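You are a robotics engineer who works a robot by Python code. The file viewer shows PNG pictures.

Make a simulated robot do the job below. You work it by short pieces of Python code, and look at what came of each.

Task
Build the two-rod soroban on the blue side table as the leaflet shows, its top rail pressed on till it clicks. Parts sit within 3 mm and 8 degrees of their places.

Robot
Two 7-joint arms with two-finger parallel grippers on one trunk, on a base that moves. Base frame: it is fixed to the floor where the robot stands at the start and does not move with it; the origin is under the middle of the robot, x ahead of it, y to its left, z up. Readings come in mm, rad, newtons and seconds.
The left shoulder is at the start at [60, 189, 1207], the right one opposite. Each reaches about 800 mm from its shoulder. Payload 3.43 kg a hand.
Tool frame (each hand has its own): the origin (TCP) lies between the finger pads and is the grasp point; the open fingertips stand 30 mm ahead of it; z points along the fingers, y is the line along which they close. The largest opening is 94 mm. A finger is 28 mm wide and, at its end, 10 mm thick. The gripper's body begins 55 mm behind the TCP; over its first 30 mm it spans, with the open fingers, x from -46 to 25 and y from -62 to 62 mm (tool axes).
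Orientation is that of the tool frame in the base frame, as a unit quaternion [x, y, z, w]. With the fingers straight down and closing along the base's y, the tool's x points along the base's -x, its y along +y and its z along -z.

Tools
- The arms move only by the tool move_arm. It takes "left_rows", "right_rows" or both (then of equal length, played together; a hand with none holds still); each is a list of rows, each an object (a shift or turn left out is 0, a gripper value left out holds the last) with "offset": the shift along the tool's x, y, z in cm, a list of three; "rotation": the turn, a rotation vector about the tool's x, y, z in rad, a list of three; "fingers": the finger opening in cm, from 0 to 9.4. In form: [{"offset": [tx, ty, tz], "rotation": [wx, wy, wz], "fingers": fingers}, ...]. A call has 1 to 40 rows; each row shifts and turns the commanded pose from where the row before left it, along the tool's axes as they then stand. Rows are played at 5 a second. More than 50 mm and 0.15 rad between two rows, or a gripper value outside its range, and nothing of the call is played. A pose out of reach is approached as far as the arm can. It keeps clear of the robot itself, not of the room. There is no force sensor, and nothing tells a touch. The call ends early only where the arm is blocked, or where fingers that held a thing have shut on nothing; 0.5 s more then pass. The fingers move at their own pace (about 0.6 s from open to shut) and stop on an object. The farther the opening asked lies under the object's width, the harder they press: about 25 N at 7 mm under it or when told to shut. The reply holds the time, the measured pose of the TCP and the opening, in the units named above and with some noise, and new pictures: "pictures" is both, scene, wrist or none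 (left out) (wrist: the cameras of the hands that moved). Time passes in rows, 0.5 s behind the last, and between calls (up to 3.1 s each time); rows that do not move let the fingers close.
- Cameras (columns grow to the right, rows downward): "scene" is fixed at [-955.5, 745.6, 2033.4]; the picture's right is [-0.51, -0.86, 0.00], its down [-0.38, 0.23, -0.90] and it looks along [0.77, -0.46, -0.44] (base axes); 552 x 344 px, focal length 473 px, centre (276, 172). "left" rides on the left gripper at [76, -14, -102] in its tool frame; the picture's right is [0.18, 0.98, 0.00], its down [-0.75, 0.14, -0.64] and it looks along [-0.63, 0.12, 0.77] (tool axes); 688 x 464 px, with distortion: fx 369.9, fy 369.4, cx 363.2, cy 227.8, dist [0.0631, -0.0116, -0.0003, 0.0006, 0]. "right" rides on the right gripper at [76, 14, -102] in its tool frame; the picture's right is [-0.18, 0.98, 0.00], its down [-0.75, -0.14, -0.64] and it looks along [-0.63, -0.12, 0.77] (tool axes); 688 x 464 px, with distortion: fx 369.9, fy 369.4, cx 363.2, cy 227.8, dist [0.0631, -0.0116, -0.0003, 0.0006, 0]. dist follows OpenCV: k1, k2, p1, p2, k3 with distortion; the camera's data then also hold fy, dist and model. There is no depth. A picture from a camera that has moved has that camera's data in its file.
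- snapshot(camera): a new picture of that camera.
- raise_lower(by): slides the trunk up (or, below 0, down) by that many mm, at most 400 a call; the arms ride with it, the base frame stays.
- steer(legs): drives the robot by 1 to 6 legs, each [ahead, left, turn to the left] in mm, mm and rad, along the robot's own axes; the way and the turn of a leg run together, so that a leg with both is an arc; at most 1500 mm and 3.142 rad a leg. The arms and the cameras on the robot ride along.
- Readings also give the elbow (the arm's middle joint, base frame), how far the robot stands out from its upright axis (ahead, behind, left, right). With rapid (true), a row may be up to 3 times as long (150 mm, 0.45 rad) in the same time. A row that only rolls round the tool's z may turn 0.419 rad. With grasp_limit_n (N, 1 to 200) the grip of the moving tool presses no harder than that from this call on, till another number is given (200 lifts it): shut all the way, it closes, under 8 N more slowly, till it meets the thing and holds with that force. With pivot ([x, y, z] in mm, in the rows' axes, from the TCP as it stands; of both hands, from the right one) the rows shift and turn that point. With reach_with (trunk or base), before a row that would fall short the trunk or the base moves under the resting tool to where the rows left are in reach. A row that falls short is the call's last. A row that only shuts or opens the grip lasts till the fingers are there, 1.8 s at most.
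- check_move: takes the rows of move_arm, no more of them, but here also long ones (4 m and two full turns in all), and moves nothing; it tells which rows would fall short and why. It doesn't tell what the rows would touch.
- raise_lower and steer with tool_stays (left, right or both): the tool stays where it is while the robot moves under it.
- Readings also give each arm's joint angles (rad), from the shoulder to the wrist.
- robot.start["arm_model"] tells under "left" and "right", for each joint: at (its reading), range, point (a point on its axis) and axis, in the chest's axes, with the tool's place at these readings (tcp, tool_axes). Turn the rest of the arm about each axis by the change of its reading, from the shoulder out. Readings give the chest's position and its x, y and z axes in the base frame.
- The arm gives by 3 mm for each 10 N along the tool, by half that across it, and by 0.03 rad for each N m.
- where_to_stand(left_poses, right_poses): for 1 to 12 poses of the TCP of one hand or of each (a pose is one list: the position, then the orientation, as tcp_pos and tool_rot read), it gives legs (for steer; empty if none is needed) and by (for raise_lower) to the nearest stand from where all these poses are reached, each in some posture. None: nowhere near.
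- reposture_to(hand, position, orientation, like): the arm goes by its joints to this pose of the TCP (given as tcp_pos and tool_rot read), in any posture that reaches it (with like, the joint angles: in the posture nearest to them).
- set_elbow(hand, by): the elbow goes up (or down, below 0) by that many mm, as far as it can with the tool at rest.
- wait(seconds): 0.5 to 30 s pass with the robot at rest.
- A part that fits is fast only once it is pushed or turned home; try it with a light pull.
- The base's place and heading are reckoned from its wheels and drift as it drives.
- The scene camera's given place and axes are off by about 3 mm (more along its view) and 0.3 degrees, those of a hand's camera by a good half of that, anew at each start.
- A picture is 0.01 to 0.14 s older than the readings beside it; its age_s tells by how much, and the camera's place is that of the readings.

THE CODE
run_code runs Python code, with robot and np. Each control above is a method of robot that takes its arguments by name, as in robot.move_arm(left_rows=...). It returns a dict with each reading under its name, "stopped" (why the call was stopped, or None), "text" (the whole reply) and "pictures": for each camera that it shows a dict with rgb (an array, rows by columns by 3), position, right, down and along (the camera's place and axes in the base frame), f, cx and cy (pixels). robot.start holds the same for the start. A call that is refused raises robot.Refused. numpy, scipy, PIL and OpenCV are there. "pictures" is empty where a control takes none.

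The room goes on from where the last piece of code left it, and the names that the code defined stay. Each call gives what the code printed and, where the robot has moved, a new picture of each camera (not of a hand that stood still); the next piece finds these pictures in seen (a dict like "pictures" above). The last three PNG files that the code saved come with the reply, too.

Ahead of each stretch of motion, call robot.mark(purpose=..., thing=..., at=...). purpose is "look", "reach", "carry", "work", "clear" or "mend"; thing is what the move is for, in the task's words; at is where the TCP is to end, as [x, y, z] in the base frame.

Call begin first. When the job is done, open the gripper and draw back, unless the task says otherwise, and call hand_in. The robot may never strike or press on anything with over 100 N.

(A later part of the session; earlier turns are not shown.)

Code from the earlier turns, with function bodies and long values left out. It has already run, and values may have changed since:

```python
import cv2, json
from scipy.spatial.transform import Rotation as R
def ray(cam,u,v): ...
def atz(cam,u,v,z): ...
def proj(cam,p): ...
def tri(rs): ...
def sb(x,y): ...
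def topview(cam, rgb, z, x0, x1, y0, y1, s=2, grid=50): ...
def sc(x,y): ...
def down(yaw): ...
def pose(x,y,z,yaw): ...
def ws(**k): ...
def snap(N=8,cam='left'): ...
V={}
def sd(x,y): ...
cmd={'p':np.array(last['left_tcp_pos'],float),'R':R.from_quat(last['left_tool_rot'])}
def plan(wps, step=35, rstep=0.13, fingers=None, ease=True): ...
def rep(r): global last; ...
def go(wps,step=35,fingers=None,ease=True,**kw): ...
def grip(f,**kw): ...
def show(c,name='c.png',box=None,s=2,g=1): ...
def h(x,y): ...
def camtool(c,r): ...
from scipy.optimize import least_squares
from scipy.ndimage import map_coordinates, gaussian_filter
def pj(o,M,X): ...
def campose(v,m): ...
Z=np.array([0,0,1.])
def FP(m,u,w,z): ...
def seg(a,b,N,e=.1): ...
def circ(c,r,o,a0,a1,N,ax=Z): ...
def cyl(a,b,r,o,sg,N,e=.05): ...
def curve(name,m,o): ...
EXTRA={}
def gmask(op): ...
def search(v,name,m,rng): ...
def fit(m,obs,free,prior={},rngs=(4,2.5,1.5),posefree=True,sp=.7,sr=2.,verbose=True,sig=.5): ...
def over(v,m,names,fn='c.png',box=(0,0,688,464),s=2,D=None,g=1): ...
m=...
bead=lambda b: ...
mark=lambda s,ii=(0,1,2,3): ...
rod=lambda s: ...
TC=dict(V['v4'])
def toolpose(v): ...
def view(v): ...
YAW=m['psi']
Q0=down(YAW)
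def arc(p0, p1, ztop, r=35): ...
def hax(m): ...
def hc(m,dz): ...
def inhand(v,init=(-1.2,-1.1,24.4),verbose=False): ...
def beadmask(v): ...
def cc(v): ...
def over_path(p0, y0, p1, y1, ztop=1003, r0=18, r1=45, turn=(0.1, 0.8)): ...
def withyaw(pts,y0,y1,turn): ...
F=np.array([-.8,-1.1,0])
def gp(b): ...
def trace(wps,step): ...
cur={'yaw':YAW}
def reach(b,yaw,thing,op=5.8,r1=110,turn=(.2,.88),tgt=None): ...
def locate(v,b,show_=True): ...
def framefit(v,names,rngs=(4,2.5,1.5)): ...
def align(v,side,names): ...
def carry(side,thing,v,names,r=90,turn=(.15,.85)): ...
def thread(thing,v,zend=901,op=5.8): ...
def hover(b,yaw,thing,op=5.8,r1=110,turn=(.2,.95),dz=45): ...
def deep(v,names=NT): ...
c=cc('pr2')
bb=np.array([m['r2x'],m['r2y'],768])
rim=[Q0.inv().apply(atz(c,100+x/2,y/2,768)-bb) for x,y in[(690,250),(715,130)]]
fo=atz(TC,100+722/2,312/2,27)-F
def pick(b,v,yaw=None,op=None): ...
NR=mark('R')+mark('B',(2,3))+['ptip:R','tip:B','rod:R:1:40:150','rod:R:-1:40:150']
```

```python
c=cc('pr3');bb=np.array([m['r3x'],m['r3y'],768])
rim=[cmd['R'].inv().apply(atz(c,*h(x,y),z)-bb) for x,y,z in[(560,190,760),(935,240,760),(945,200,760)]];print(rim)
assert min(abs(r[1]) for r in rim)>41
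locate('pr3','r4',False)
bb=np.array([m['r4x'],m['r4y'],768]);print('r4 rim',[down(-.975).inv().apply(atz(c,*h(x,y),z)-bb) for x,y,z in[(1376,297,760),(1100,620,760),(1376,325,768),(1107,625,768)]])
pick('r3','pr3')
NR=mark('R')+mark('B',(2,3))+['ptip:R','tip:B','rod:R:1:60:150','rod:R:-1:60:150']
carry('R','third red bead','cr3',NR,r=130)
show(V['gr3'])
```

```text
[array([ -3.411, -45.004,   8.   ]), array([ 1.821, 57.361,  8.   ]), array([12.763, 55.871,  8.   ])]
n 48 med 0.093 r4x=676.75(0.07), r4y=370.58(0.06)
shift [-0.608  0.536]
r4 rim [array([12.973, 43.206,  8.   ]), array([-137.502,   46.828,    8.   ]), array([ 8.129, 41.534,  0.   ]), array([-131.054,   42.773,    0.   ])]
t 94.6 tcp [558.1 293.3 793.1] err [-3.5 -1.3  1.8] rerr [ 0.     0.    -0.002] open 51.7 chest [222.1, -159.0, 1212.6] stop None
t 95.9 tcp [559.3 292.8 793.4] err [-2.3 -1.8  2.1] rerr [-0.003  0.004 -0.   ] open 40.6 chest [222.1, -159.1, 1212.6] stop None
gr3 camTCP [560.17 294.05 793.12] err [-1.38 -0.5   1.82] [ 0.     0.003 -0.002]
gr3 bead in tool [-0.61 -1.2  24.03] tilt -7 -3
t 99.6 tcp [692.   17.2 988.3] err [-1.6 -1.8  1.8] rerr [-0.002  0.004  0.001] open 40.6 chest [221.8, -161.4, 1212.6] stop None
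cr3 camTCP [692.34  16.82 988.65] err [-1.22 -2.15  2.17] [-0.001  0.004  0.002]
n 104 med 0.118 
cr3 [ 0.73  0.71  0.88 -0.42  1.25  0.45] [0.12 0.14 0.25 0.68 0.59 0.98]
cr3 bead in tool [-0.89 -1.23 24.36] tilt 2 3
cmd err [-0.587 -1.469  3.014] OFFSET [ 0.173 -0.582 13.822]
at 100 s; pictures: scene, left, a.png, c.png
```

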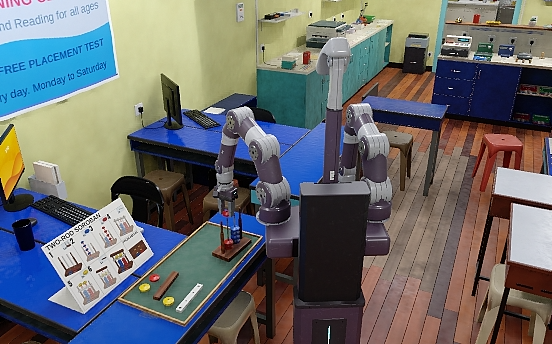

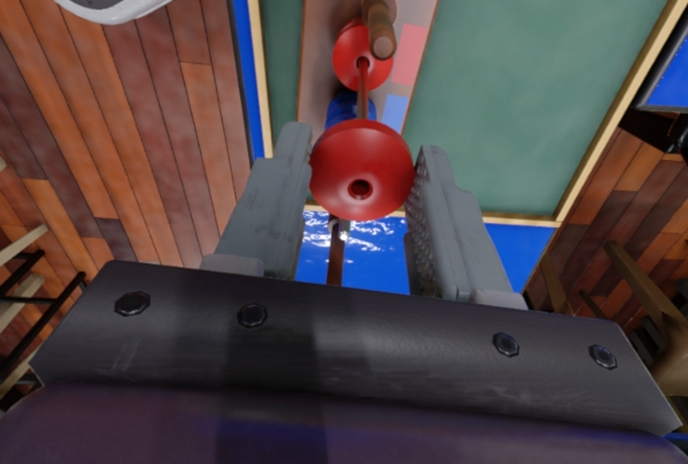

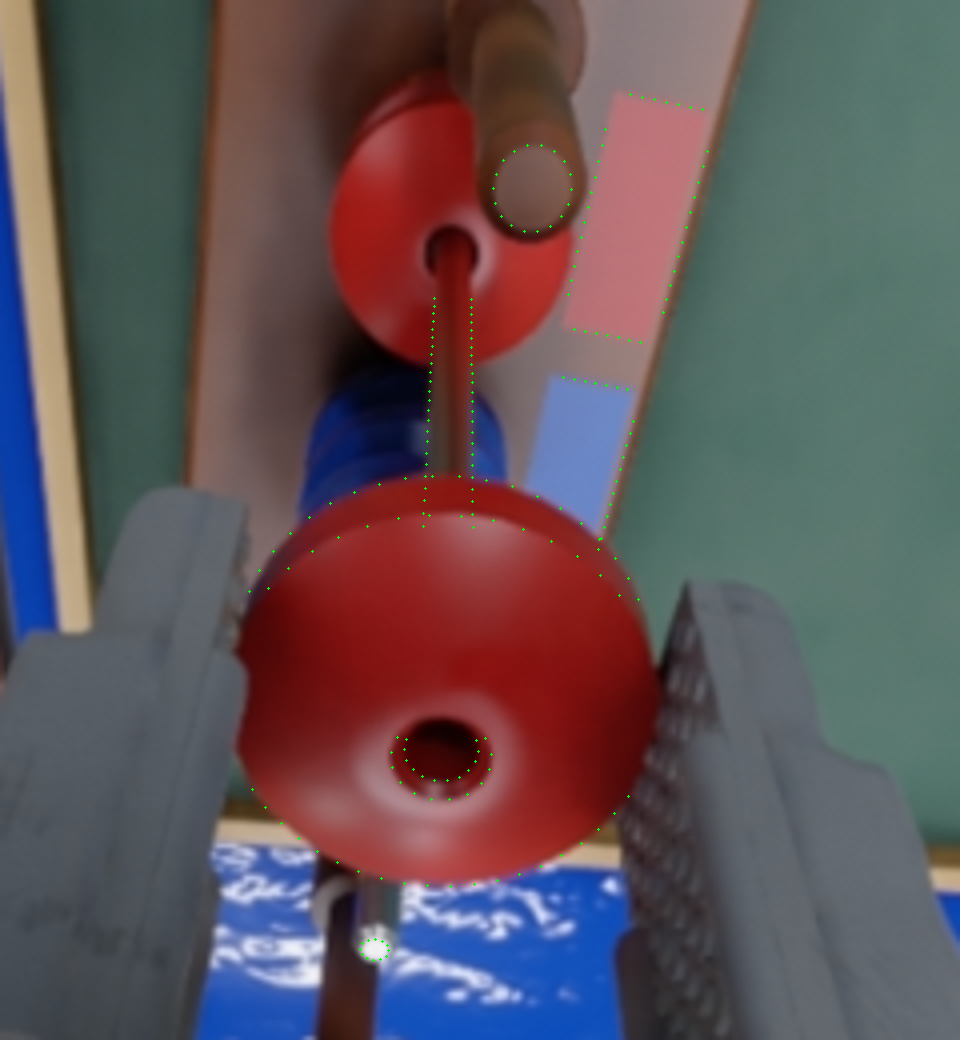

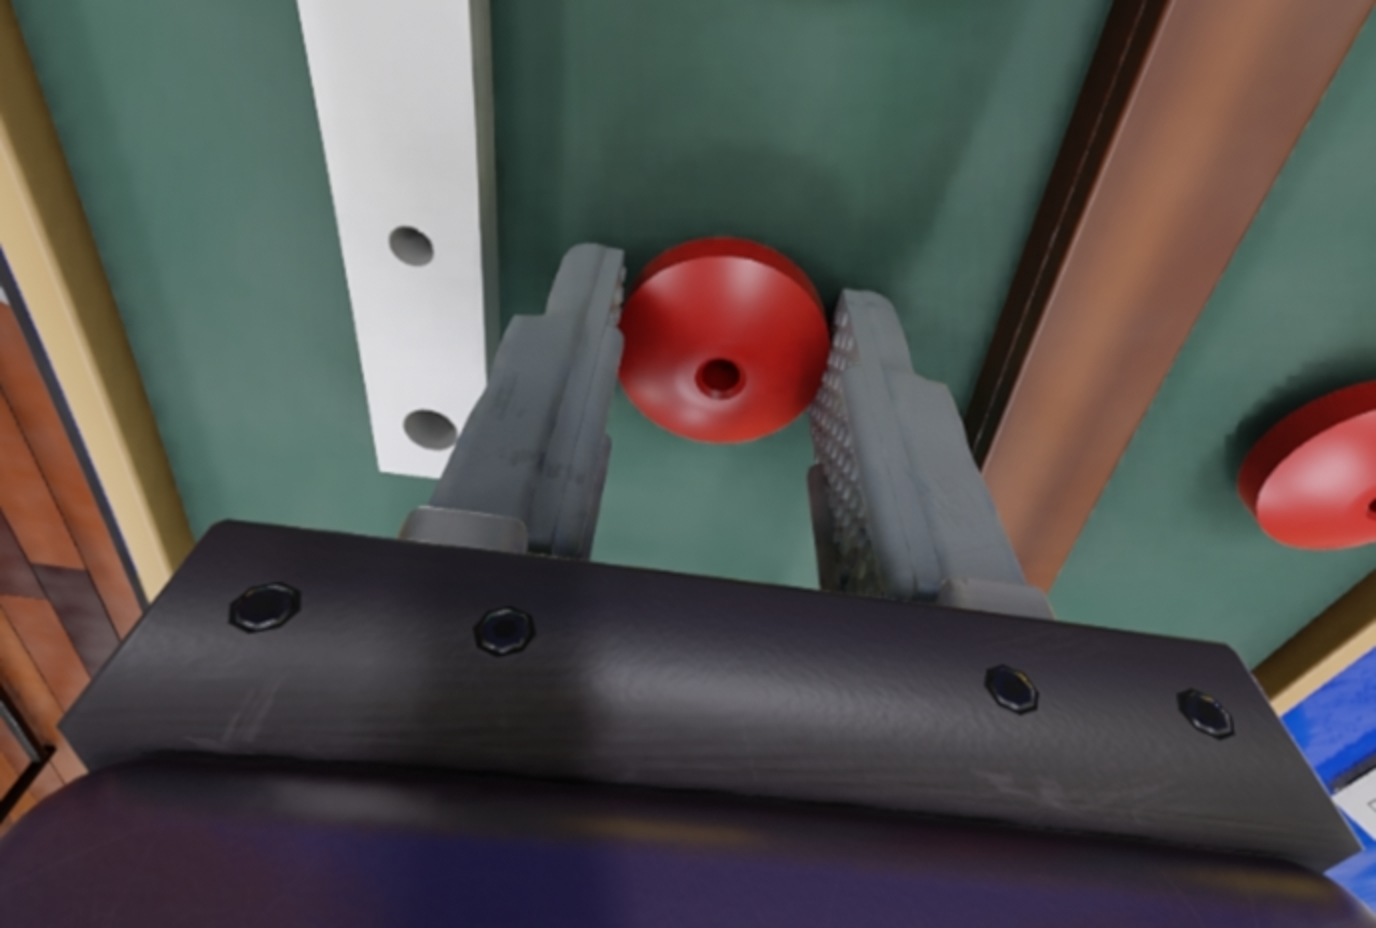

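```python
cur['off']=np.array([0.,-.7,0])
thread('third red bead','tr3',op=4.9)
hover('r4',-.975,'fourth red bead',op=4.9,r1=130,dz=60)
show(V['pr4'])
```

```text
t 102.1 tcp [692.1  18.6 903. ] err [-1.5 -1.1  2. ] rerr [-0.003  0.002  0.001] open 40.6 chest [221.9, -161.5, 1212.6] stop None
tr3 camTCP [691.73  19.44 903.33] err [-1.82 -0.23  2.33] [-0.001  0.002  0.001]
tr3 bead in tool [-1.02 -1.24 24.61] tilt -8 6
t 102.9 tcp [691.6  17.5 903. ] err [-2.  -2.2  2. ] rerr [-0.003  0.002  0.001] open 48.3 chest [221.7, -161.6, 1212.6] stop None
tr3o camTCP [691.2   19.12 903.48] err [-2.35 -0.55  2.48] [-0.001  0.003  0.001]
t 107.4 tcp [676.1 371.6 853.9] err [-2.  -1.3  2.3] rerr [-0.002  0.001 -0.002] open 48.3 chest [222.7, -159.0, 1211.9] stop None
pr4 camTCP [676.54 372.53 855.06] err [-1.51 -0.37  3.46] [ 0.001  0.    -0.002]
n 41 med 0.264 r4x=677.54(0.08), r4y=370.52(0.07)
shift [ 0.792 -0.061]
at 107 s; pictures: scene, left, b.png, a.png, c.png
```

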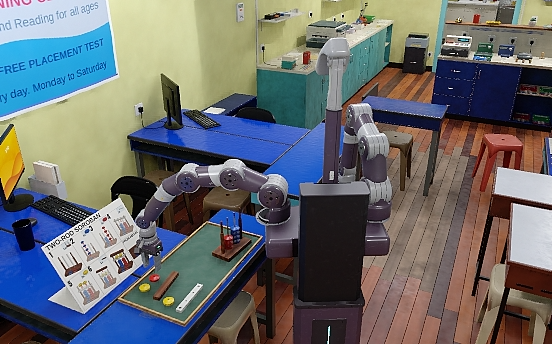

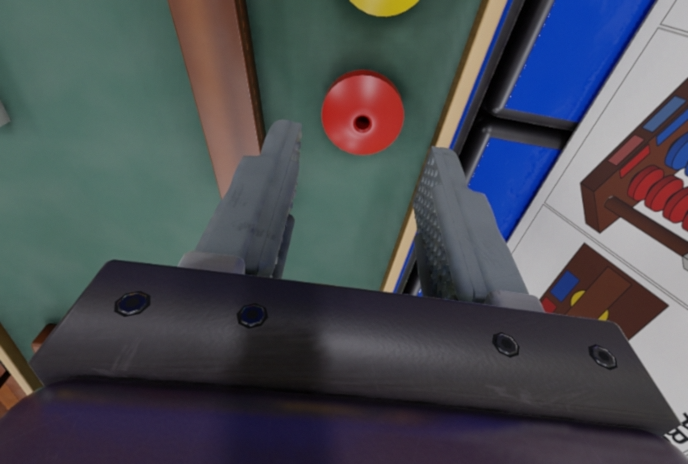

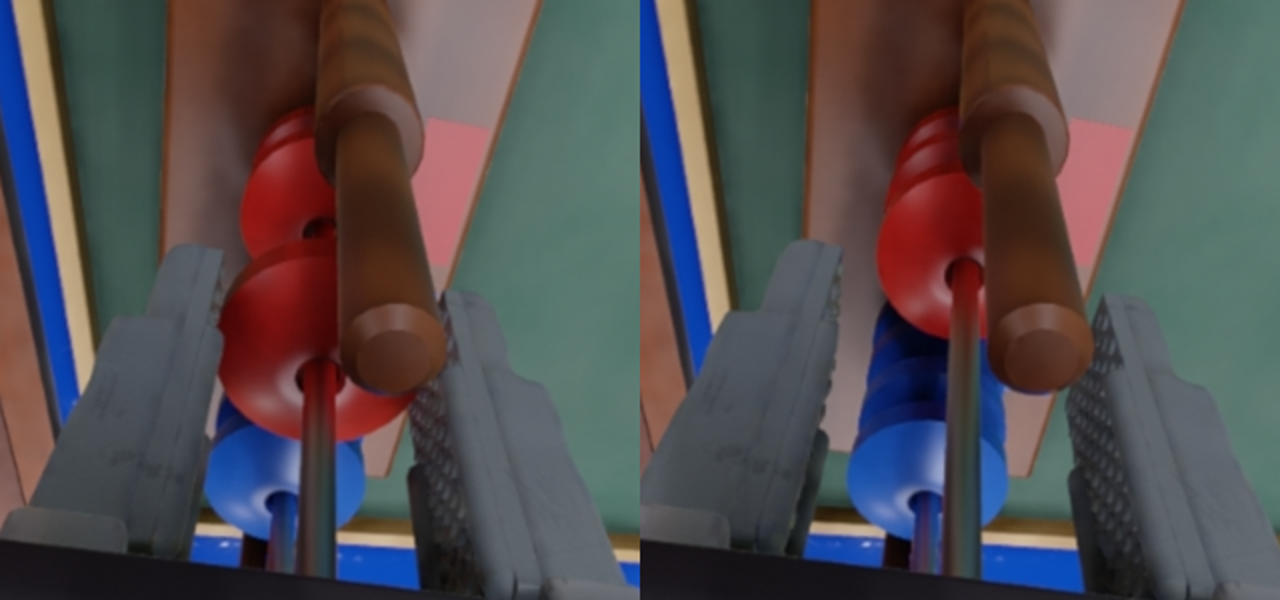

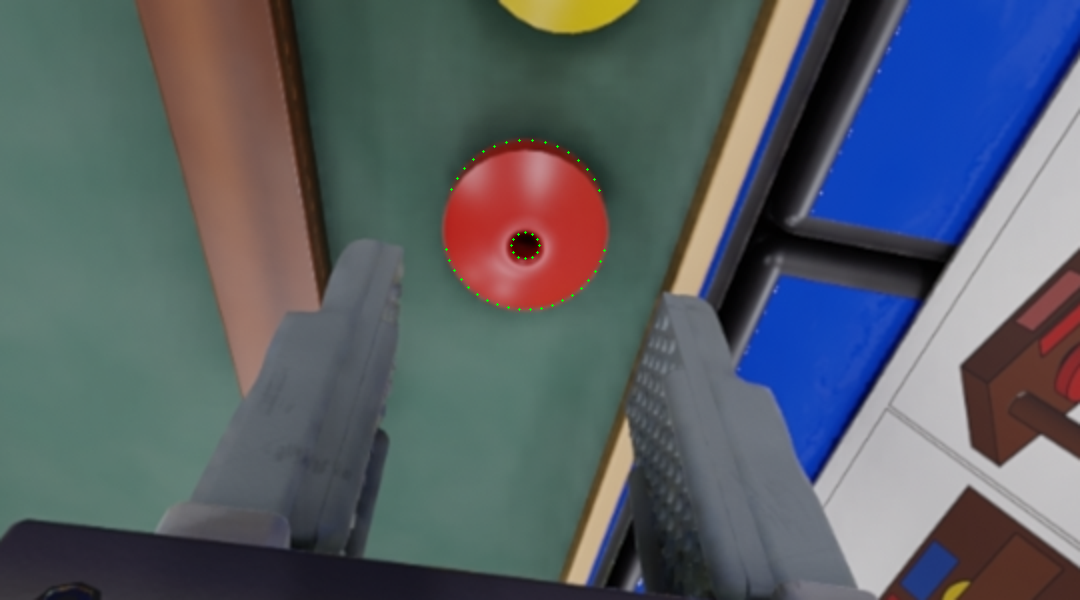

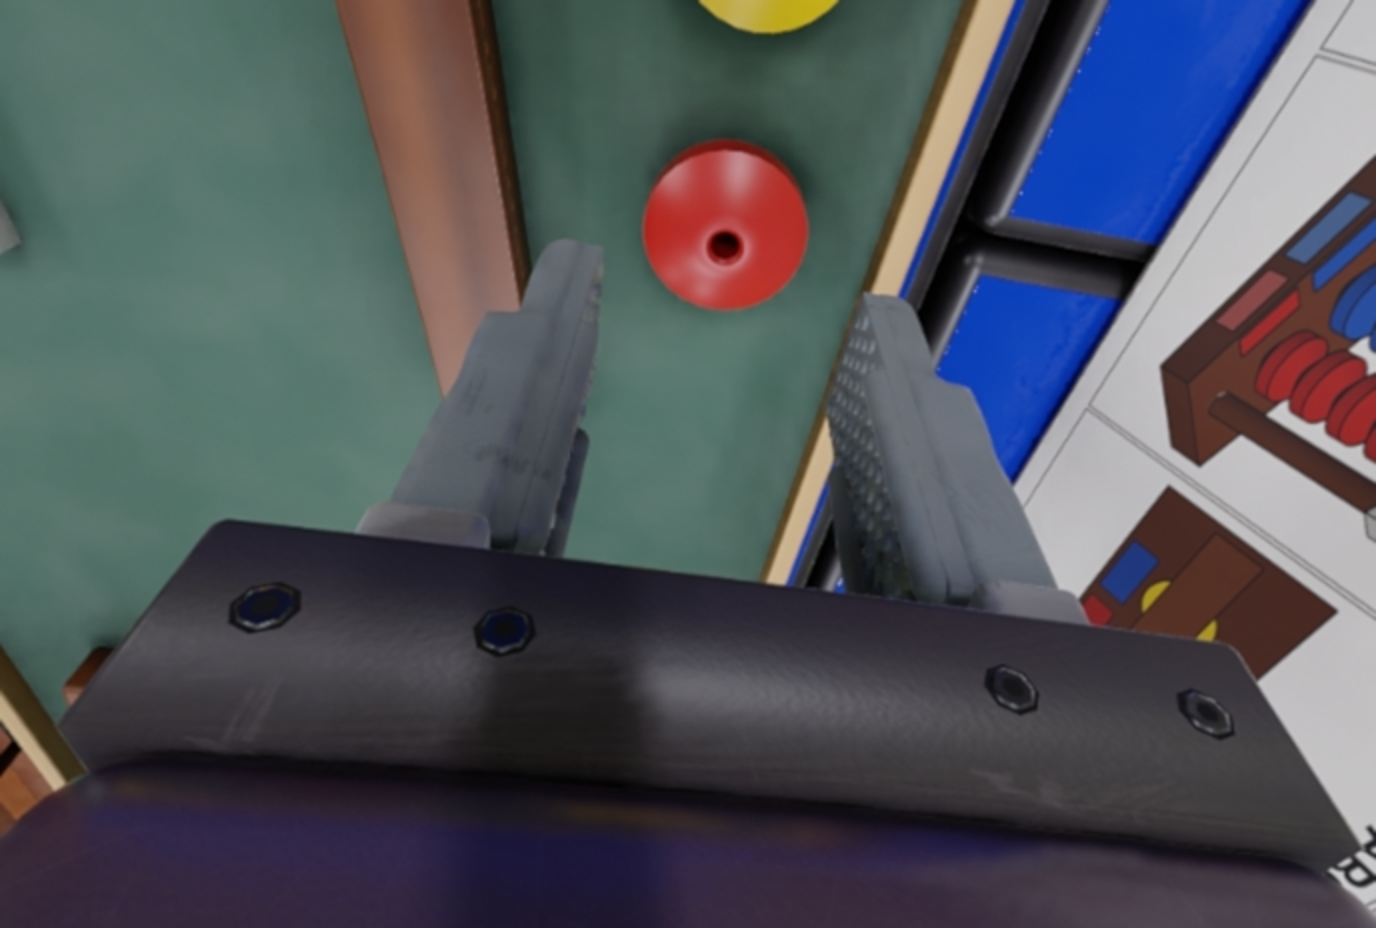

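```python
c=cc('pr4');bb=np.array([m['r4x'],m['r4y'],768])
rim=[cmd['R'].inv().apply(atz(c,*h(x,y),z)-bb) for x,y,z in[(520,190,760),(888,240,768)]];print(rim)
assert min(abs(r[1]) for r in rim)>38.5
pts=np.array([atz(c,*h(*p),774.2) for p in [(699,2),(730,25),(768,33),(808,23),(836,2)]])
f=least_squares(lambda x:np.linalg.norm(pts[:,:2]-x,axis=1)-21,[636,428]);print(f.x,f.fun);m['y2x'],m['y2y']=f.x
pick('r4','pr4')
NR=mark('R',(1,2,3))+mark('B',(2,3))+['ptip:R','tip:B','rod:R:1:80:150','rod:R:-1:80:150']
carry('R','fourth red bead','cr4',NR,r=130)
```

```text
[array([ -3.74 , -54.738,   8.   ]), array([ 4.109, 43.311,  0.   ])]
[637.453 423.915] [ 0.065 -0.016 -0.086  0.024  0.044]
t 108.9 tcp [676.2 370.7 793.7] err [-3.3 -1.5  2.4] rerr [-0.002  0.001 -0.002] open 48.3 chest [222.7, -159.0, 1211.9] stop None
t 109.8 tcp [676.5 370.7 794. ] err [-3.  -1.5  2.7] rerr [-0.001  0.003 -0.002] open 41.1 chest [222.6, -159.1, 1211.9] stop None
gr4 camTCP [678.35 370.51 793.23] err [-1.17 -1.64  1.93] [-0.002  0.002 -0.001]
gr4 bead in tool [ 0.68 -1.19 23.87] tilt 0 5
t 114.0 tcp [693.7  14.6 988.5] err [-0.4 -3.2  2.2] rerr [-0.005  0.003  0.001] open 41.1 chest [221.7, -161.3, 1211.9] stop None
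cr4 camTCP [693.8   17.21 988.52] err [-0.33 -0.61  2.19] [-0.002  0.004 -0.001]
n 102 med 0.151 
cr4 [ 0.27 -0.96  0.54 -2.25  0.99  0.76] [0.12 0.13 0.25 0.68 0.61 1.01]
cr4 bead in tool [ 0.46 -1.2  24.12] tilt 6 8
cmd err [-0.116 -1.762  2.828] OFFSET [ 0.633 -0.899 13.713]
at 114 s; pictures: scene, left, a.png
```

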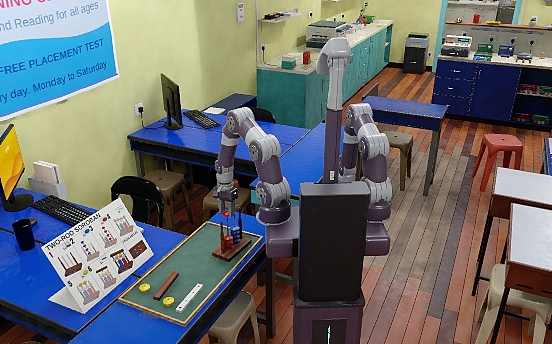

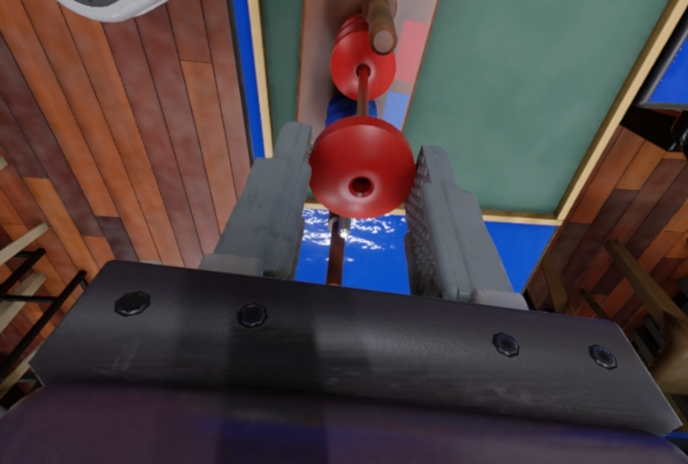

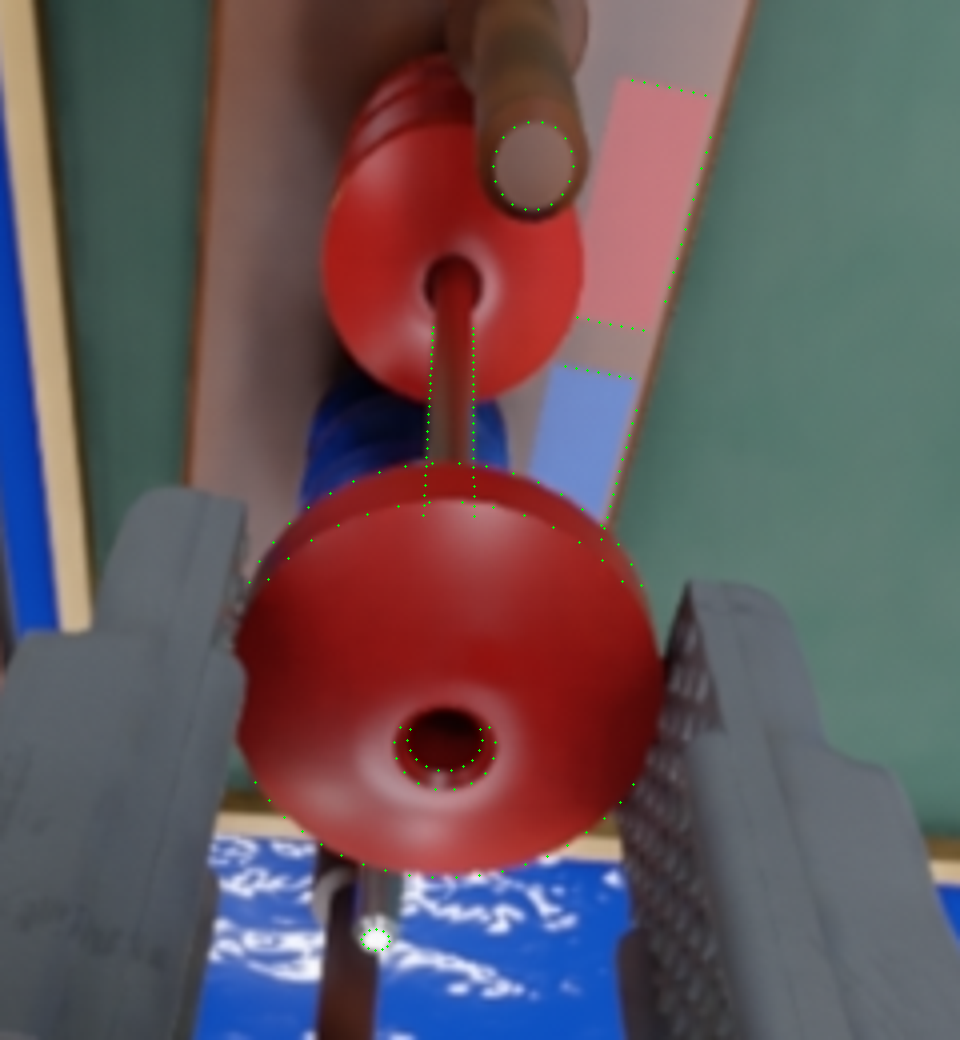

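```python
cur['off']=np.array([0.35,-.7,0])
thread('fourth red bead','tr4',op=4.9)
def BR(m,p): return R.from_euler('z',m[p+'psi'])*R.from_rotvec([m.get(p+'ra',0)/1e3,m.get(p+'rb',0)/1e3,0])
def BP(m,p,u,w,z): return np.array([m[p+'x'],m[p+'y'],m[p+'z']])+BR(m,p).apply([u,w,z])
def barcurve(k,m,o):
    p=k[1];q=p[0];kind=k[2];L,W,T=m[q+'L'],m[q+'W'],m[q+'T'];ch=m.get(q+'C',0)
    if kind in('top','bot','shd'):
        s=int(k[3]);u0,u1=(float(k[4]),float(k[5])) if len(k)>4 else (-L+3,L-3)
        w,z={'top':(W-ch,0),'shd':(W,-ch),'bot':(W,-T)}[kind]
        return seg(BP(m,p,u0,s*w,z),BP(m,p,u1,s*w,z),max(4,int(abs(u1-u0)/4) if len(k)>4 else 36),.02)
    if kind in('end','endb','ends'):
        s=int(k[3]);l,z={'end':(L-ch,0),'ends':(L,-ch),'endb':(L,-T)}[kind]
        return seg(BP(m,p,s*l,-W,z),BP(m,p,s*l,W,z),10,.15)
    if kind=='o':
        i=int(k[3]);u=[-m['eD'],-m['ed'],m['ed'],m['eD']][i]
        return circ(BP(m,p,u,0,0),m['erp'] if i in(0,3) else m['err'],o,0,337.5,16,BR(m,p).apply(Z))
EXTRA['bar']=EXTRA['hbar']=barcurve
h3=tri([ray(cc('v1'),*h(714,147)),ray(cc('gr3'),*h(430,430))]);h2=tri([ray(cc('v1'),*h(821,91)),ray(cc('gr3'),*h(411,246)),ray(cc('pr3'),*h(502,138))]);print(h3,h2)
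h1=atz(cc('v1'),*h(967,14),h2[0][2]);print(h1)
d=h3[0]-h1;cen=(h1+h2[0])/2
m.update(ex=cen[0],ey=cen[1],ez=cen[2],epsi=np.arctan2(d[1],d[0]),eL=80,eW=12,eT=12,eD=68,ed=26,erp=5.5,err=3.8)
bar=lambda p,*a:[f'bar:{p}:{x}' for x in a]
ob2={'v1':bar('e','top:1','top:-1','end:1','o:1','o:2','o:3')+bead('r3')+bead('y1')+bead('b4')+bead('r4'),
 'pr3':bar('e','top:1','top:-1','bot:1','o:2','o:3')+bead('r3')+bead('r4'),
 'gr3':bar('e','top:1','top:-1','bot:1','end:1','o:2','o:3')+bead('r4')}
EF=['ex','ey','ez','epsi','eL','eW','eT','eD','ed','erp','err']
fit(m,ob2,EF+[b+a for b in('r3','r4','y1') for a in 'xy'],{'epsi':(m['epsi'],.1)},rngs=(4,3,2,1.5))
over('gr3',m,ob2['gr3'],'a.png',(100,0,400,260),3.5);over('v1',m,ob2['v1'],'c.png',(300,0,600,160),4)
```

```text
t 116.6 tcp [693.8  15.7 902. ] err [ 0.  -2.8  1. ] rerr [-0.003  0.002  0.001] open 41.1 chest [222.4, -159.8, 1213.6] stop None
tr4 camTCP [691.63  16.42 903.09] err [-2.15 -2.1   2.09] [-0.003  0.004 -0.001]
tr4 bead in tool [ 0.5  -1.2  24.12] tilt 5 12
t 117.1 tcp [693.5  15.6 901.9] err [-0.3 -2.9  0.9] rerr [-0.004  0.005  0.001] open 48.9 chest [222.4, -159.8, 1213.6] stop None
tr4o camTCP [691.4   16.3  903.03] err [-2.39 -2.22  2.03] [-0.003  0.005 -0.001]
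(array([531.965, 231.726, 767.925]), [0.4637614200205474, 0.4637614200204296]) (array([506.57 , 266.328, 768.428]), [0.19981921180319465, 0.34823384776553445, 0.27961780707679473])
[476.055 308.42  768.428]
n 521 med 0.101 ex=491.11(0.28), ey=287.46(0.28), ez=770.64(0.30), epsi=-0.9379(0.00), eL=82.20(0.19), eW=12.03(0.03), eT=11.81(0.25), eD=68.10(0.17), ed=26.12(0.11), erp=5.40(0.06), err=3.61(0.04), r3x=559.25(0.25), r3y=291.46(0.23), r4x=677.02(0.32), r4y=370.27(0.23), y1x=509.60(0.34), y1y=367.76(0.32)
v1 [-0.09  0.6  -0.58  0.11  0.68 -0.95] [0.46 0.47 0.45 1.34 1.18 1.09]
pr3 [-0.02 -0.19  0.25 -0.62 -0.2  -0.38] [0.36 0.37 0.28 1.53 1.42 1.15]
gr3 [ 0.15 -0.82  0.83 -1.39  1.17  1.03] [0.33 0.33 0.26 1.4  1.44 1.17]
at 117 s; pictures: scene, left, b.png, a.png, c.png
```

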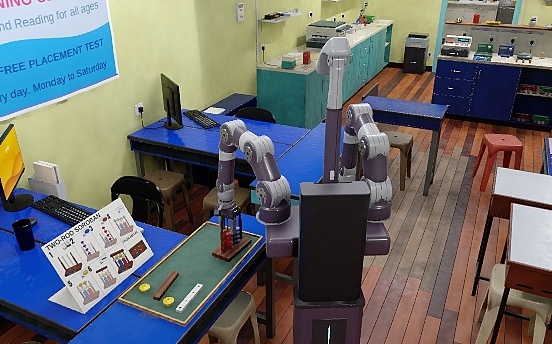

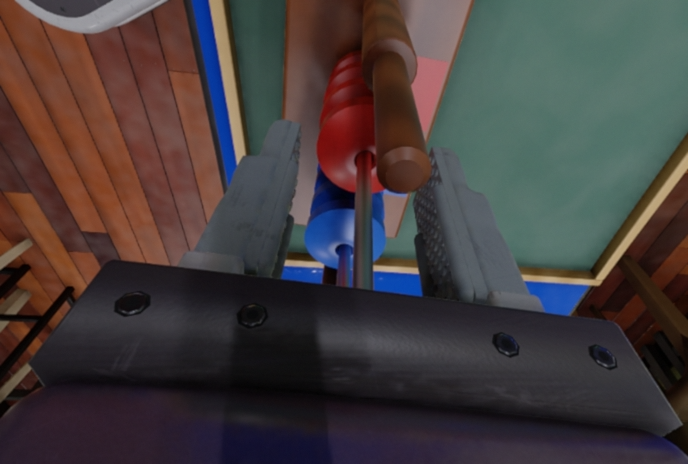

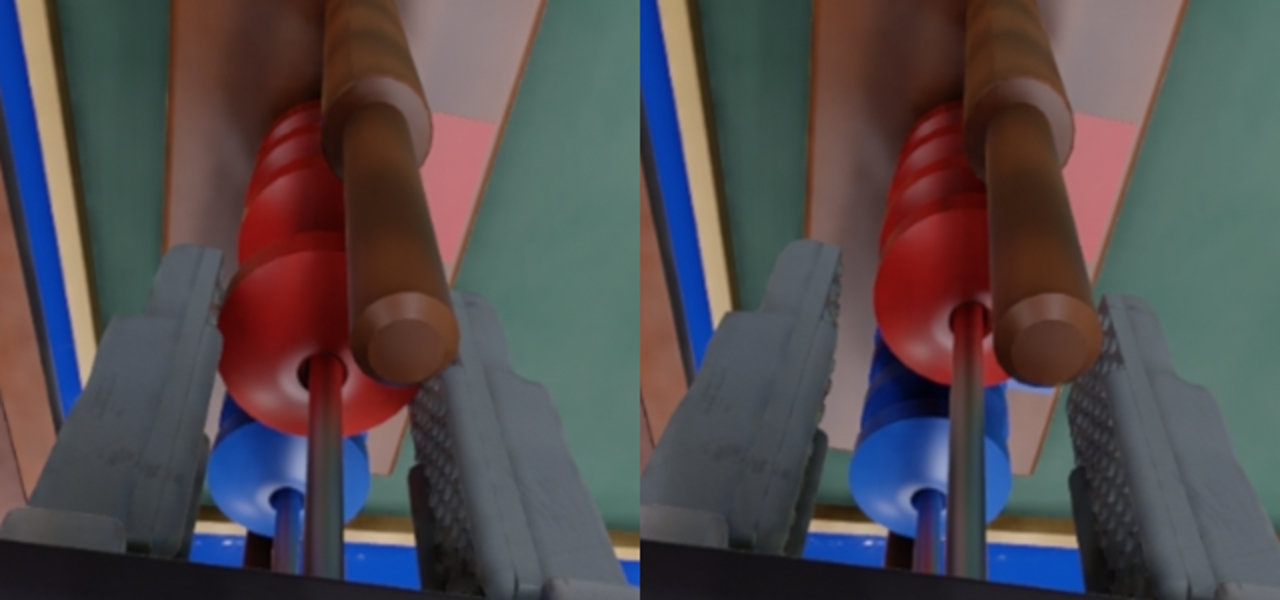

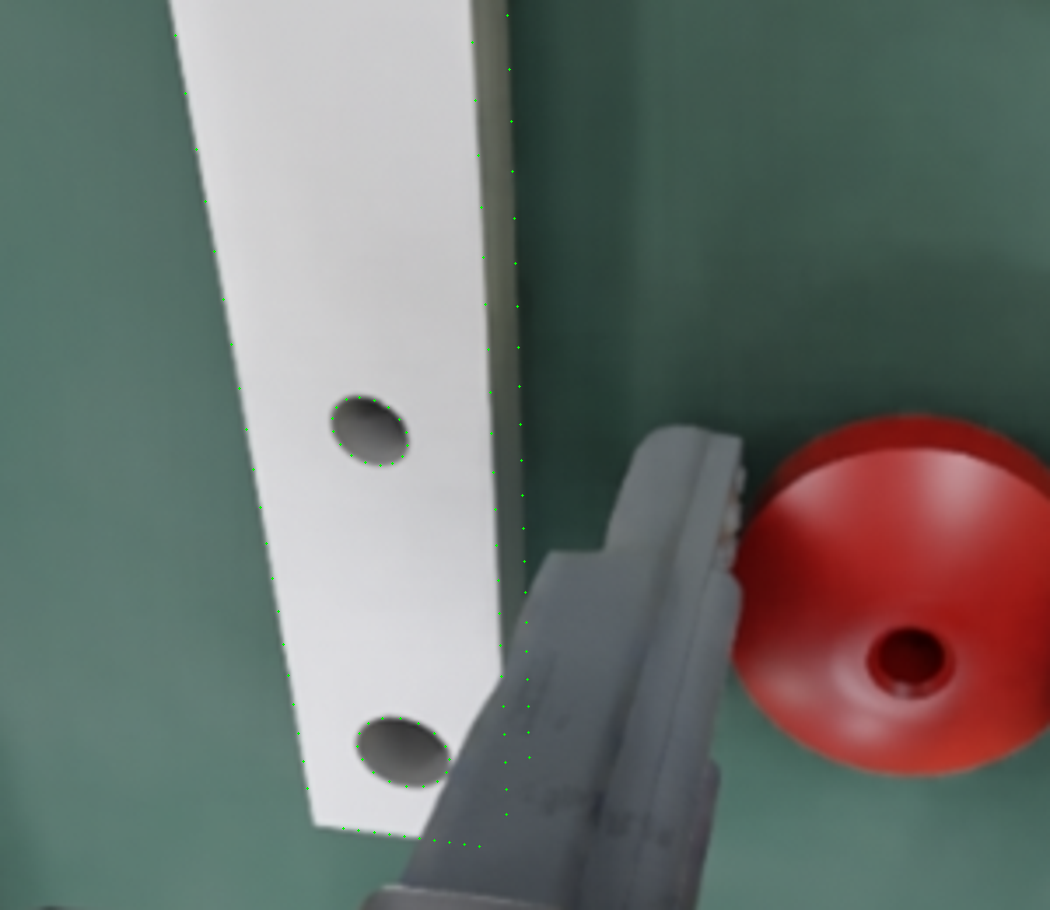

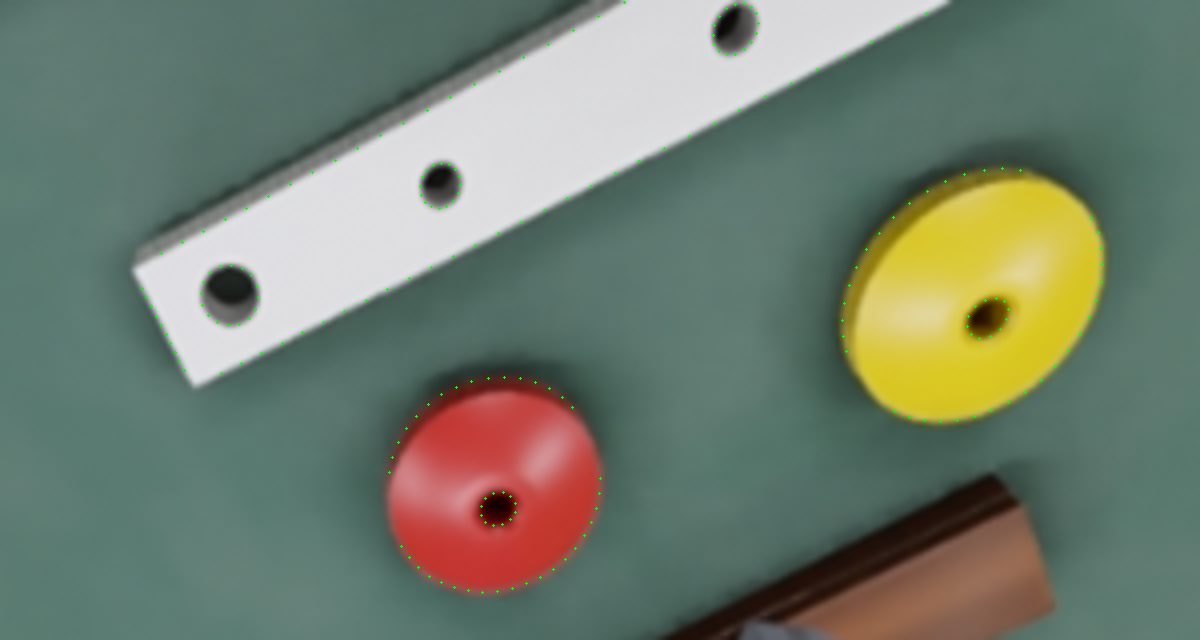

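```python
E2=np.array([-1.6,-1.0,2.1])
g=np.array([m['ex'],m['ey'],791.2])-Q0.apply(F)-E2
robot.mark(purpose='reach',thing='white beam',at=[float(x) for x in g])
go(over_path(cmd['p'],cur['yaw'],g+[0,0,40],m['epsi'],r1=130,turn=(.2,.9)),step=30,fingers=4.4);cur['yaw']=m['epsi']
view('pe')
ob2['pe']=bar('e','top:1','top:-1','end:1','o:1','o:2','o:3')
fit(m,ob2,EF+[b+a for b in('r3','r4','y1') for a in 'xy'],{'epsi':(m['epsi'],.1)},rngs=(4,3,2,1.5))
over('pe',m,ob2['pe'],'a.png')
p,Q=toolpose('pe');print(Q.inv().apply(BP(m,'e',0,0,0)-p),(Q*down(m['epsi']).inv()).as_rotvec(),p-cmd['p'])
```

```text
t 121.5 tcp [489.5 288.1 829.8] err [-3.8 -1.6  0.7] rerr [0.    0.    0.002] open 43.8 chest [221.6, -158.9, 1207.6] stop None
pe camTCP [491.54 289.01 829.95] err [-1.78 -0.66  0.85] [-0.001  0.     0.   ]
n 638 med 0.1 ex=491.08(0.25), ey=287.43(0.24), ez=770.60(0.29), epsi=-0.9380(0.00), eL=82.09(0.16), eW=12.07(0.03), eT=11.68(0.25), eD=67.98(0.14), ed=25.99(0.08), erp=5.39(0.05), err=3.61(0.03), r3x=559.18(0.23), r3y=291.52(0.21), r4x=677.01(0.29), r4y=370.33(0.22), y1x=509.54(0.31), y1y=367.81(0.28)
v1 [-0.3   0.62 -0.62  0.24  0.27 -1.15] [0.44 0.46 0.41 1.32 1.15 0.99]
pr3 [-0.08 -0.08  0.32 -0.6  -0.11 -0.74] [0.35 0.36 0.28 1.53 1.41 1.06]
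gr3 [ 0.12 -0.67  0.93 -1.28  1.58  0.45] [0.31 0.3  0.25 1.37 1.41 1.08]
pe [ 0.65 -0.77  0.77 -2.56 -1.95  0.44] [0.39 0.38 0.39 1.67 1.75 1.15]
[ 0.568 -1.364 60.37 ] [-0.004 -0.002  0.001] [-0.91  -1.664  1.867]
at 121 s; pictures: scene, left, a.png
```

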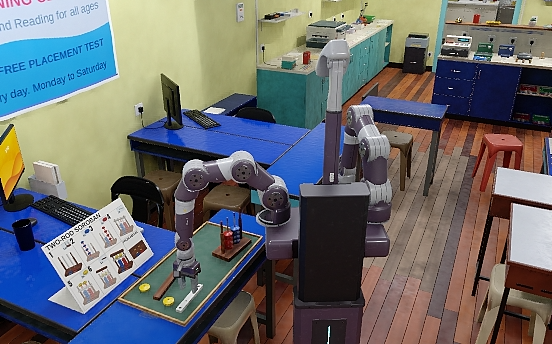

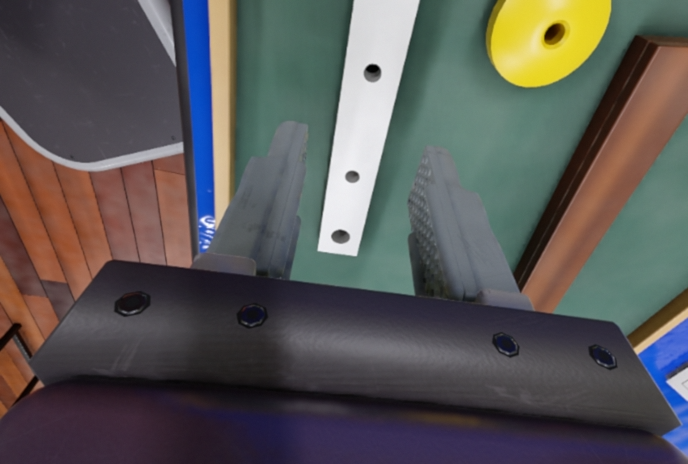

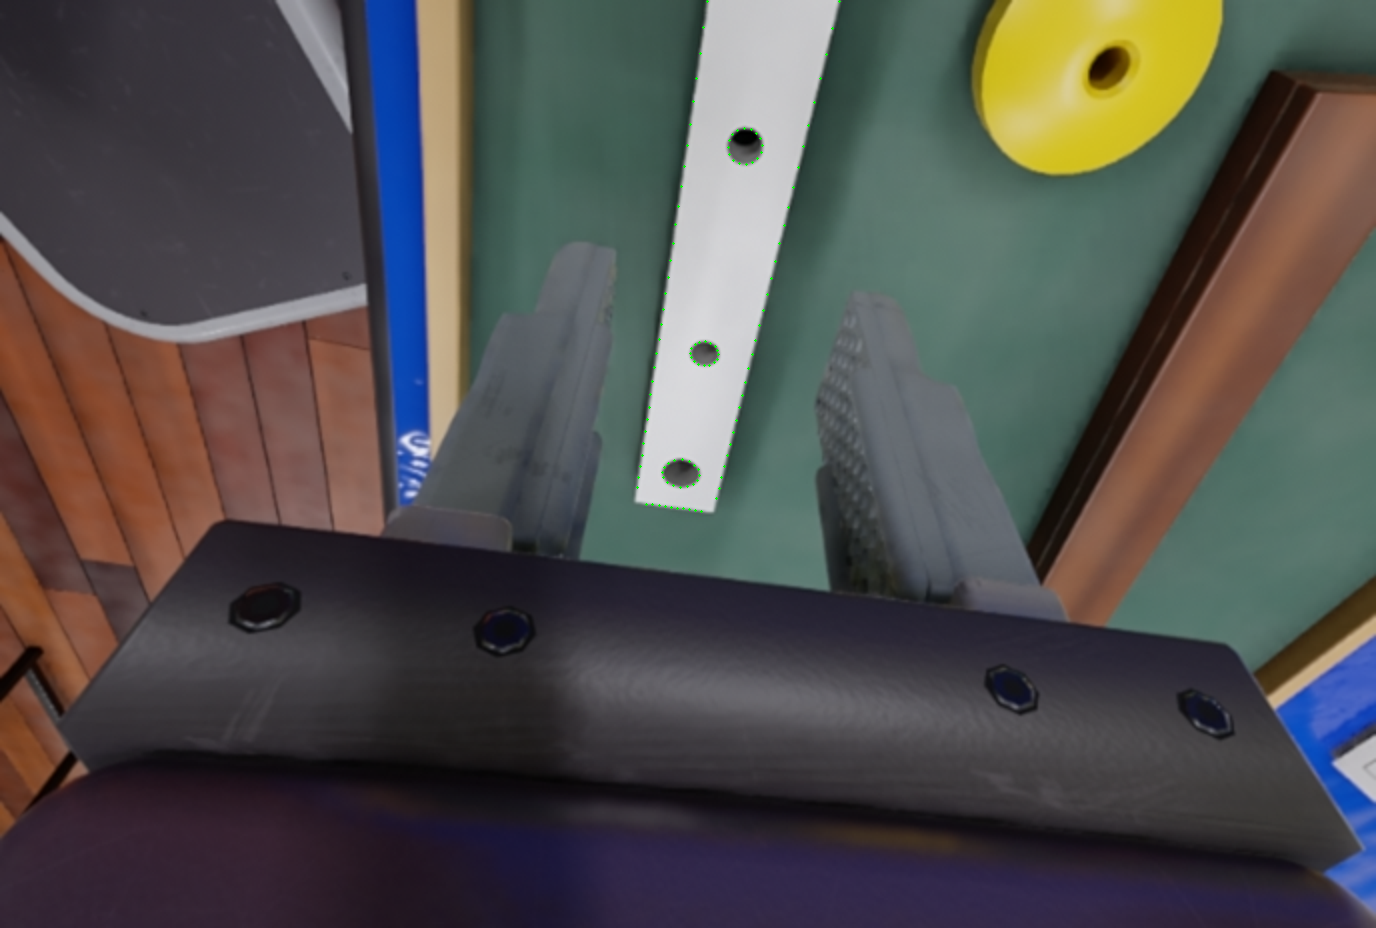

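```python
p,Q=toolpose('pe');d=BP(m,'e',0,0,0)-(p+Q.apply(F+[0,0,20]))
go([(np.r_[(cmd['p']+d)[:2],789.6],cmd['R'])],step=15)
view('ge0')
r=grip(0,grasp_limit_n=15);view('ge')
hbar=lambda p,*a:[f'hbar:{p}:{x}' for x in a]
HE=hbar('eh','top:1:-75:-22','top:-1:-75:-22','top:1:25:78','top:-1:45:78','end:1','o:1','o:2','o:3')
def barhand(v,p,names,init,zs=.5,ts=6,rngs=(4,2.5,1.5),xs=20):
    P_,Q=toolpose(v);c=P_+Q.apply(init[0]);Rb=Q*init[1]
    ps=np.arctan2(*Rb.apply([1,0,0])[[1,0]]);rv=(R.from_euler('z',-ps)*Rb).as_rotvec()*1e3
    m.update({p+'x':c[0],p+'y':c[1],p+'z':c[2],p+'psi':ps,p+'ra':rv[0],p+'rb':rv[1]})
    fit(m,{v:names},[p+k for k in('x','y','z','psi','ra','rb')],{p+'z':(c[2],zs),p+'ra':(rv[0],4),p+'rb':(rv[1],ts),p+'psi':(ps,.05)},posefree=False,rngs=rngs)
    b=Q.inv().apply(BP(m,p,0,0,0)-P_);Rr=Q.inv()*BR(m,p)
    print(v,'bar in tool',b,(down(0)*Rr).as_rotvec()*1e3);return b,Rr
flat=down(0).inv()
barhand('ge0','eh',HE,([-.8,-1.1,20.7],flat),zs=1.5)
cur['e']=barhand('ge','eh',HE,([-.8,-1.1,20.7],flat),zs=1.5)
over('ge',m,HE,'a.png',(200,0,520,320),3.2)
```

```text
t 122.7 tcp [490.8 289.5 791.9] err [-1.6 -1.   2.3] rerr [ 0.001 -0.003 -0.   ] open 43.8 chest [221.5, -159.1, 1207.6] stop None
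ge0 camTCP [491.66 289.8  792.03] err [-0.71 -0.67  2.43] [ 0.002 -0.003  0.001]
t 123.8 tcp [490.  288.8 791.1] err [-2.4 -1.7  1.5] rerr [-0.003 -0.001 -0.   ] open 23.0 chest [221.5, -159.1, 1207.6] stop None
ge camTCP [491.6  289.09 791.95] err [-0.77 -1.38  2.35] [-0.    -0.001  0.001]
n 71 med 0.099 ehx=490.90(0.11), ehy=287.81(0.10), ehz=770.60(0.24), ehpsi=-0.9379(0.00), ehra=3.44(3.95), ehrb=0.60(2.69)
ge0 bar in tool [-1.154 -1.864 21.426] [ 0.198  0.39  -0.908]
n 66 med 0.097 ehx=490.99(0.12), ehy=287.91(0.11), ehz=770.77(0.26), ehpsi=-0.9358(0.00), ehra=0.55(3.95), ehrb=1.49(2.75)
ge bar in tool [-0.58  -1.201 21.178] [0.107 2.023 0.761]
at 124 s; pictures: scene, left, a.png
```

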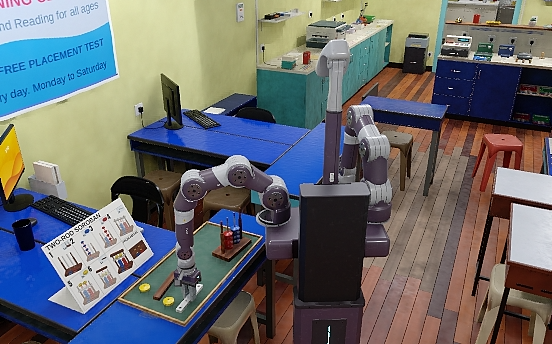

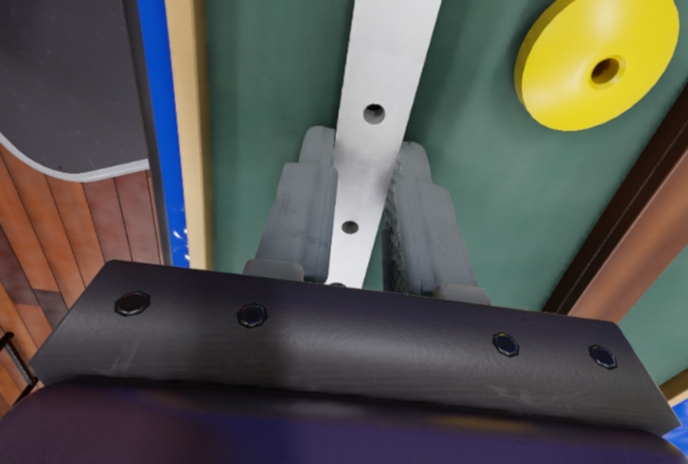

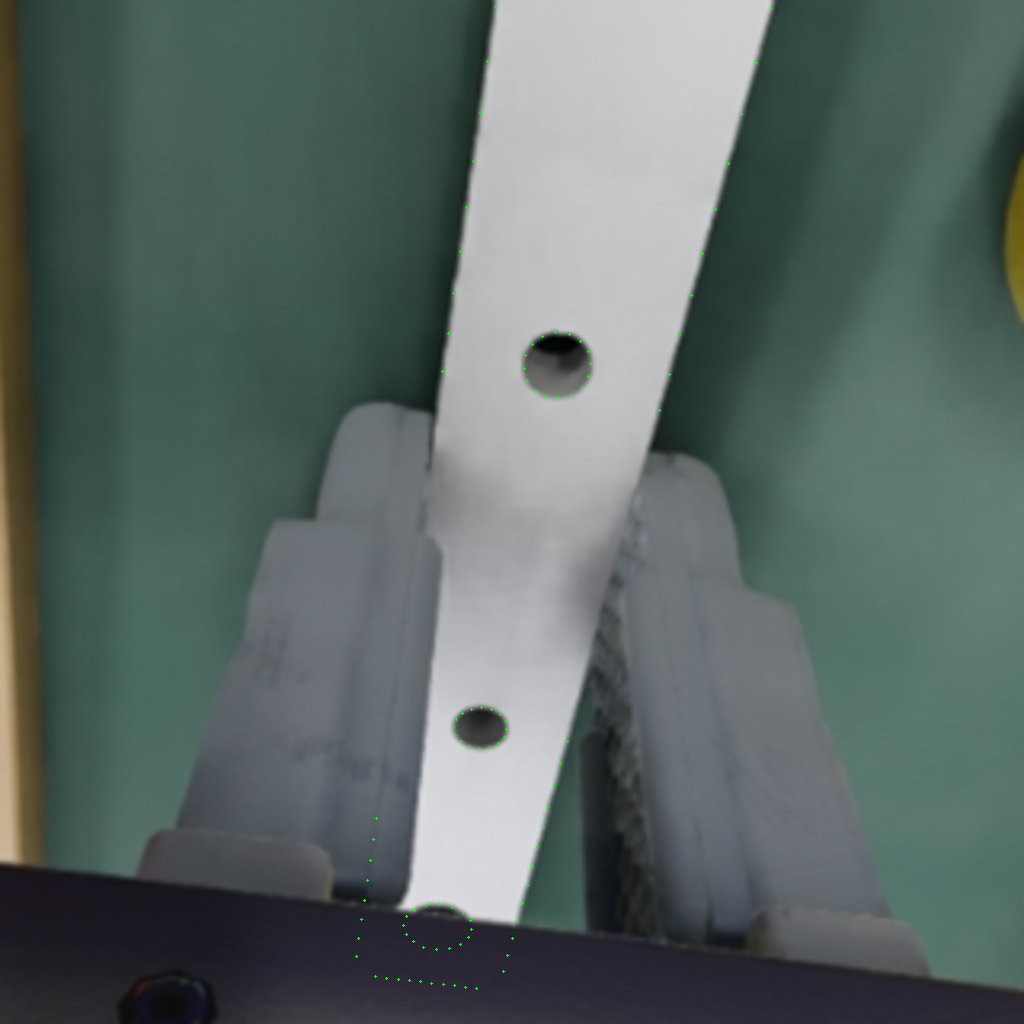

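```python
HE=hbar('eh','top:1:-60:-22','top:-1:-60:-22','top:1:25:55','o:1','o:2')
nT=np.array([.828,.561,0]);tT=np.array([-.561,.828,0])
def fuw(Pt):
    d=Pt-FP(m,0,0,0);c,s=np.cos(m['psi']),np.sin(m['psi']);return d[0]*c+d[1]*s,-d[0]*s+d[1]*c
MAP={'base':[],'tray':[],'floor':[]}
def addmap(v):
    c=cc(v);sm=V[v]['sm'];g=cv2.cvtColor(V[v]['rgb'],cv2.COLOR_RGB2GRAY)
    e=cv2.Canny(cv2.GaussianBlur(V[v]['rgb'],(0,0),.8),25,55)
    e[cv2.dilate(V[v]['mask'],np.ones((9,9),np.uint8))>0]=0;e[:6]=0;e[:,:6]=0;e[:,-6:]=0
    gy,gx=np.gradient(sm,axis=(0,1));Jxx,Jxy,Jyy=[gaussian_filter((a*b).sum(2),1.5) for a,b in((gx,gx),(gx,gy),(gy,gy))]
    ys,xs=np.nonzero(e);rs=np.random.RandomState(0)
    for y,x in zip(ys,xs):
        u,w=fuw(atz(c,x,y,782));Pt=atz(c,x,y,763);a,l=Pt@nT,Pt@tT
        if (47<abs(w)<54 and abs(u)<88) or (85<u<98 and 30<abs(w)<47): k,z,pr='base',782,.4
        elif (492<a<515 or 803<a<822) and l>-545 or (-560<l<-538 and (515<a<545 or 660<a<800)): k,z,pr='tray',763,.12
        elif a<440 and y>45 and x>40: k,z,pr='floor',0,.15
        else: continue
        if rs.rand()>pr: continue
        ev,evec=np.linalg.eigh([[Jxx[y,x],Jxy[y,x]],[Jxy[y,x],Jyy[y,x]]])
        if ev[0]>.15*ev[1]: continue
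        nn=evec[:,1];tt=evec[:,0];s=np.arange(-1.5,1.51,.1);I=0
        for dt in(-.7,0,.7):
            q=np.array([x,y])+nn*s[:,None]+tt*dt;I=I+np.stack([map_coordinates(sm[...,j],[q[:,1],q[:,0]],order=1) for j in range(3)],-1)/3
        G=gaussian_filter(np.linalg.norm(I[10:]-I[:-10],axis=1),3,mode='nearest');j=G.argmax()
        if j in(0,len(G)-1): continue
        q=np.array([x,y])+nn*s[5:-5][j];X=atz(c,*q,z);T=atz(c,*(q+tt),z)-X
        MAP[k].append(np.r_[X,T/np.linalg.norm(T)])
for v in('cr4','cb4','v6','cr2'):addmap(v)
MAP={k:np.array(x) for k,x in MAP.items()};print({k:len(x) for k,x in MAP.items()})
EXTRA['map']=lambda k,m,o:(MAP[k[1]][:,:3],MAP[k[1]][:,3:])
MN=['map:base','map:tray','map:floor']
for v in('cr1','cr3','cb3','cb5','v7'):
    p0,Qa=toolpose(v);V['T']={k:x for k,x in V[v].items()}
    for i in range(6):m[f'T_{i}']=0
    framefit('T',MN,(2,1.5,1.2));p1,Qb=toolpose('T');print(v,p1+Qb.apply([0,0,35])-p0-Qa.apply([0,0,35]),(Qb*Qa.inv()).as_rotvec()*1e3)
over('cr3',m,MN,'a.png')
```

```text
{'base': 46, 'tray': 585, 'floor': 1581}
n 1999 med 0.128 
T [ 0.26  0.54 -0.28  0.59 -0.66 -1.06] [0.14 0.13 0.07 0.16 0.25 0.15]
cr1 [ 0.075 -0.104 -0.048] [ 0.832 -0.003 -0.948]
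n 2011 med 0.114 
T [ 0.95  0.43  0.97  1.16  1.49 -1.43] [0.14 0.13 0.07 0.15 0.24 0.15]
cr3 [ 0.071 -0.145 -0.019] [ 1.588  0.248 -1.878]
n 1956 med 0.149 
T [ 0.78 -0.76 -0.1  -1.14  1.11  1.59] [0.12 0.1  0.07 0.15 0.22 0.14]
cb3 [0.012 0.289 1.225] [-0.742  1.364  1.662]
n 1976 med 0.145 
T [ 1.05  0.2  -0.02 -1.17  0.28  0.37] [0.12 0.1  0.07 0.15 0.22 0.14]
cb5 [0.14  0.162 0.184] [-0.69   0.113  1.263]
n 1859 med 0.182 
T [ 0.89  0.26 -1.12 -1.88 -0.88  0.08] [0.11 0.1  0.07 0.15 0.22 0.14]
v7 [ 0.288 -0.097 -0.802] [-0.703  0.117  0.437]
at 124 s; pictures: a.png
```

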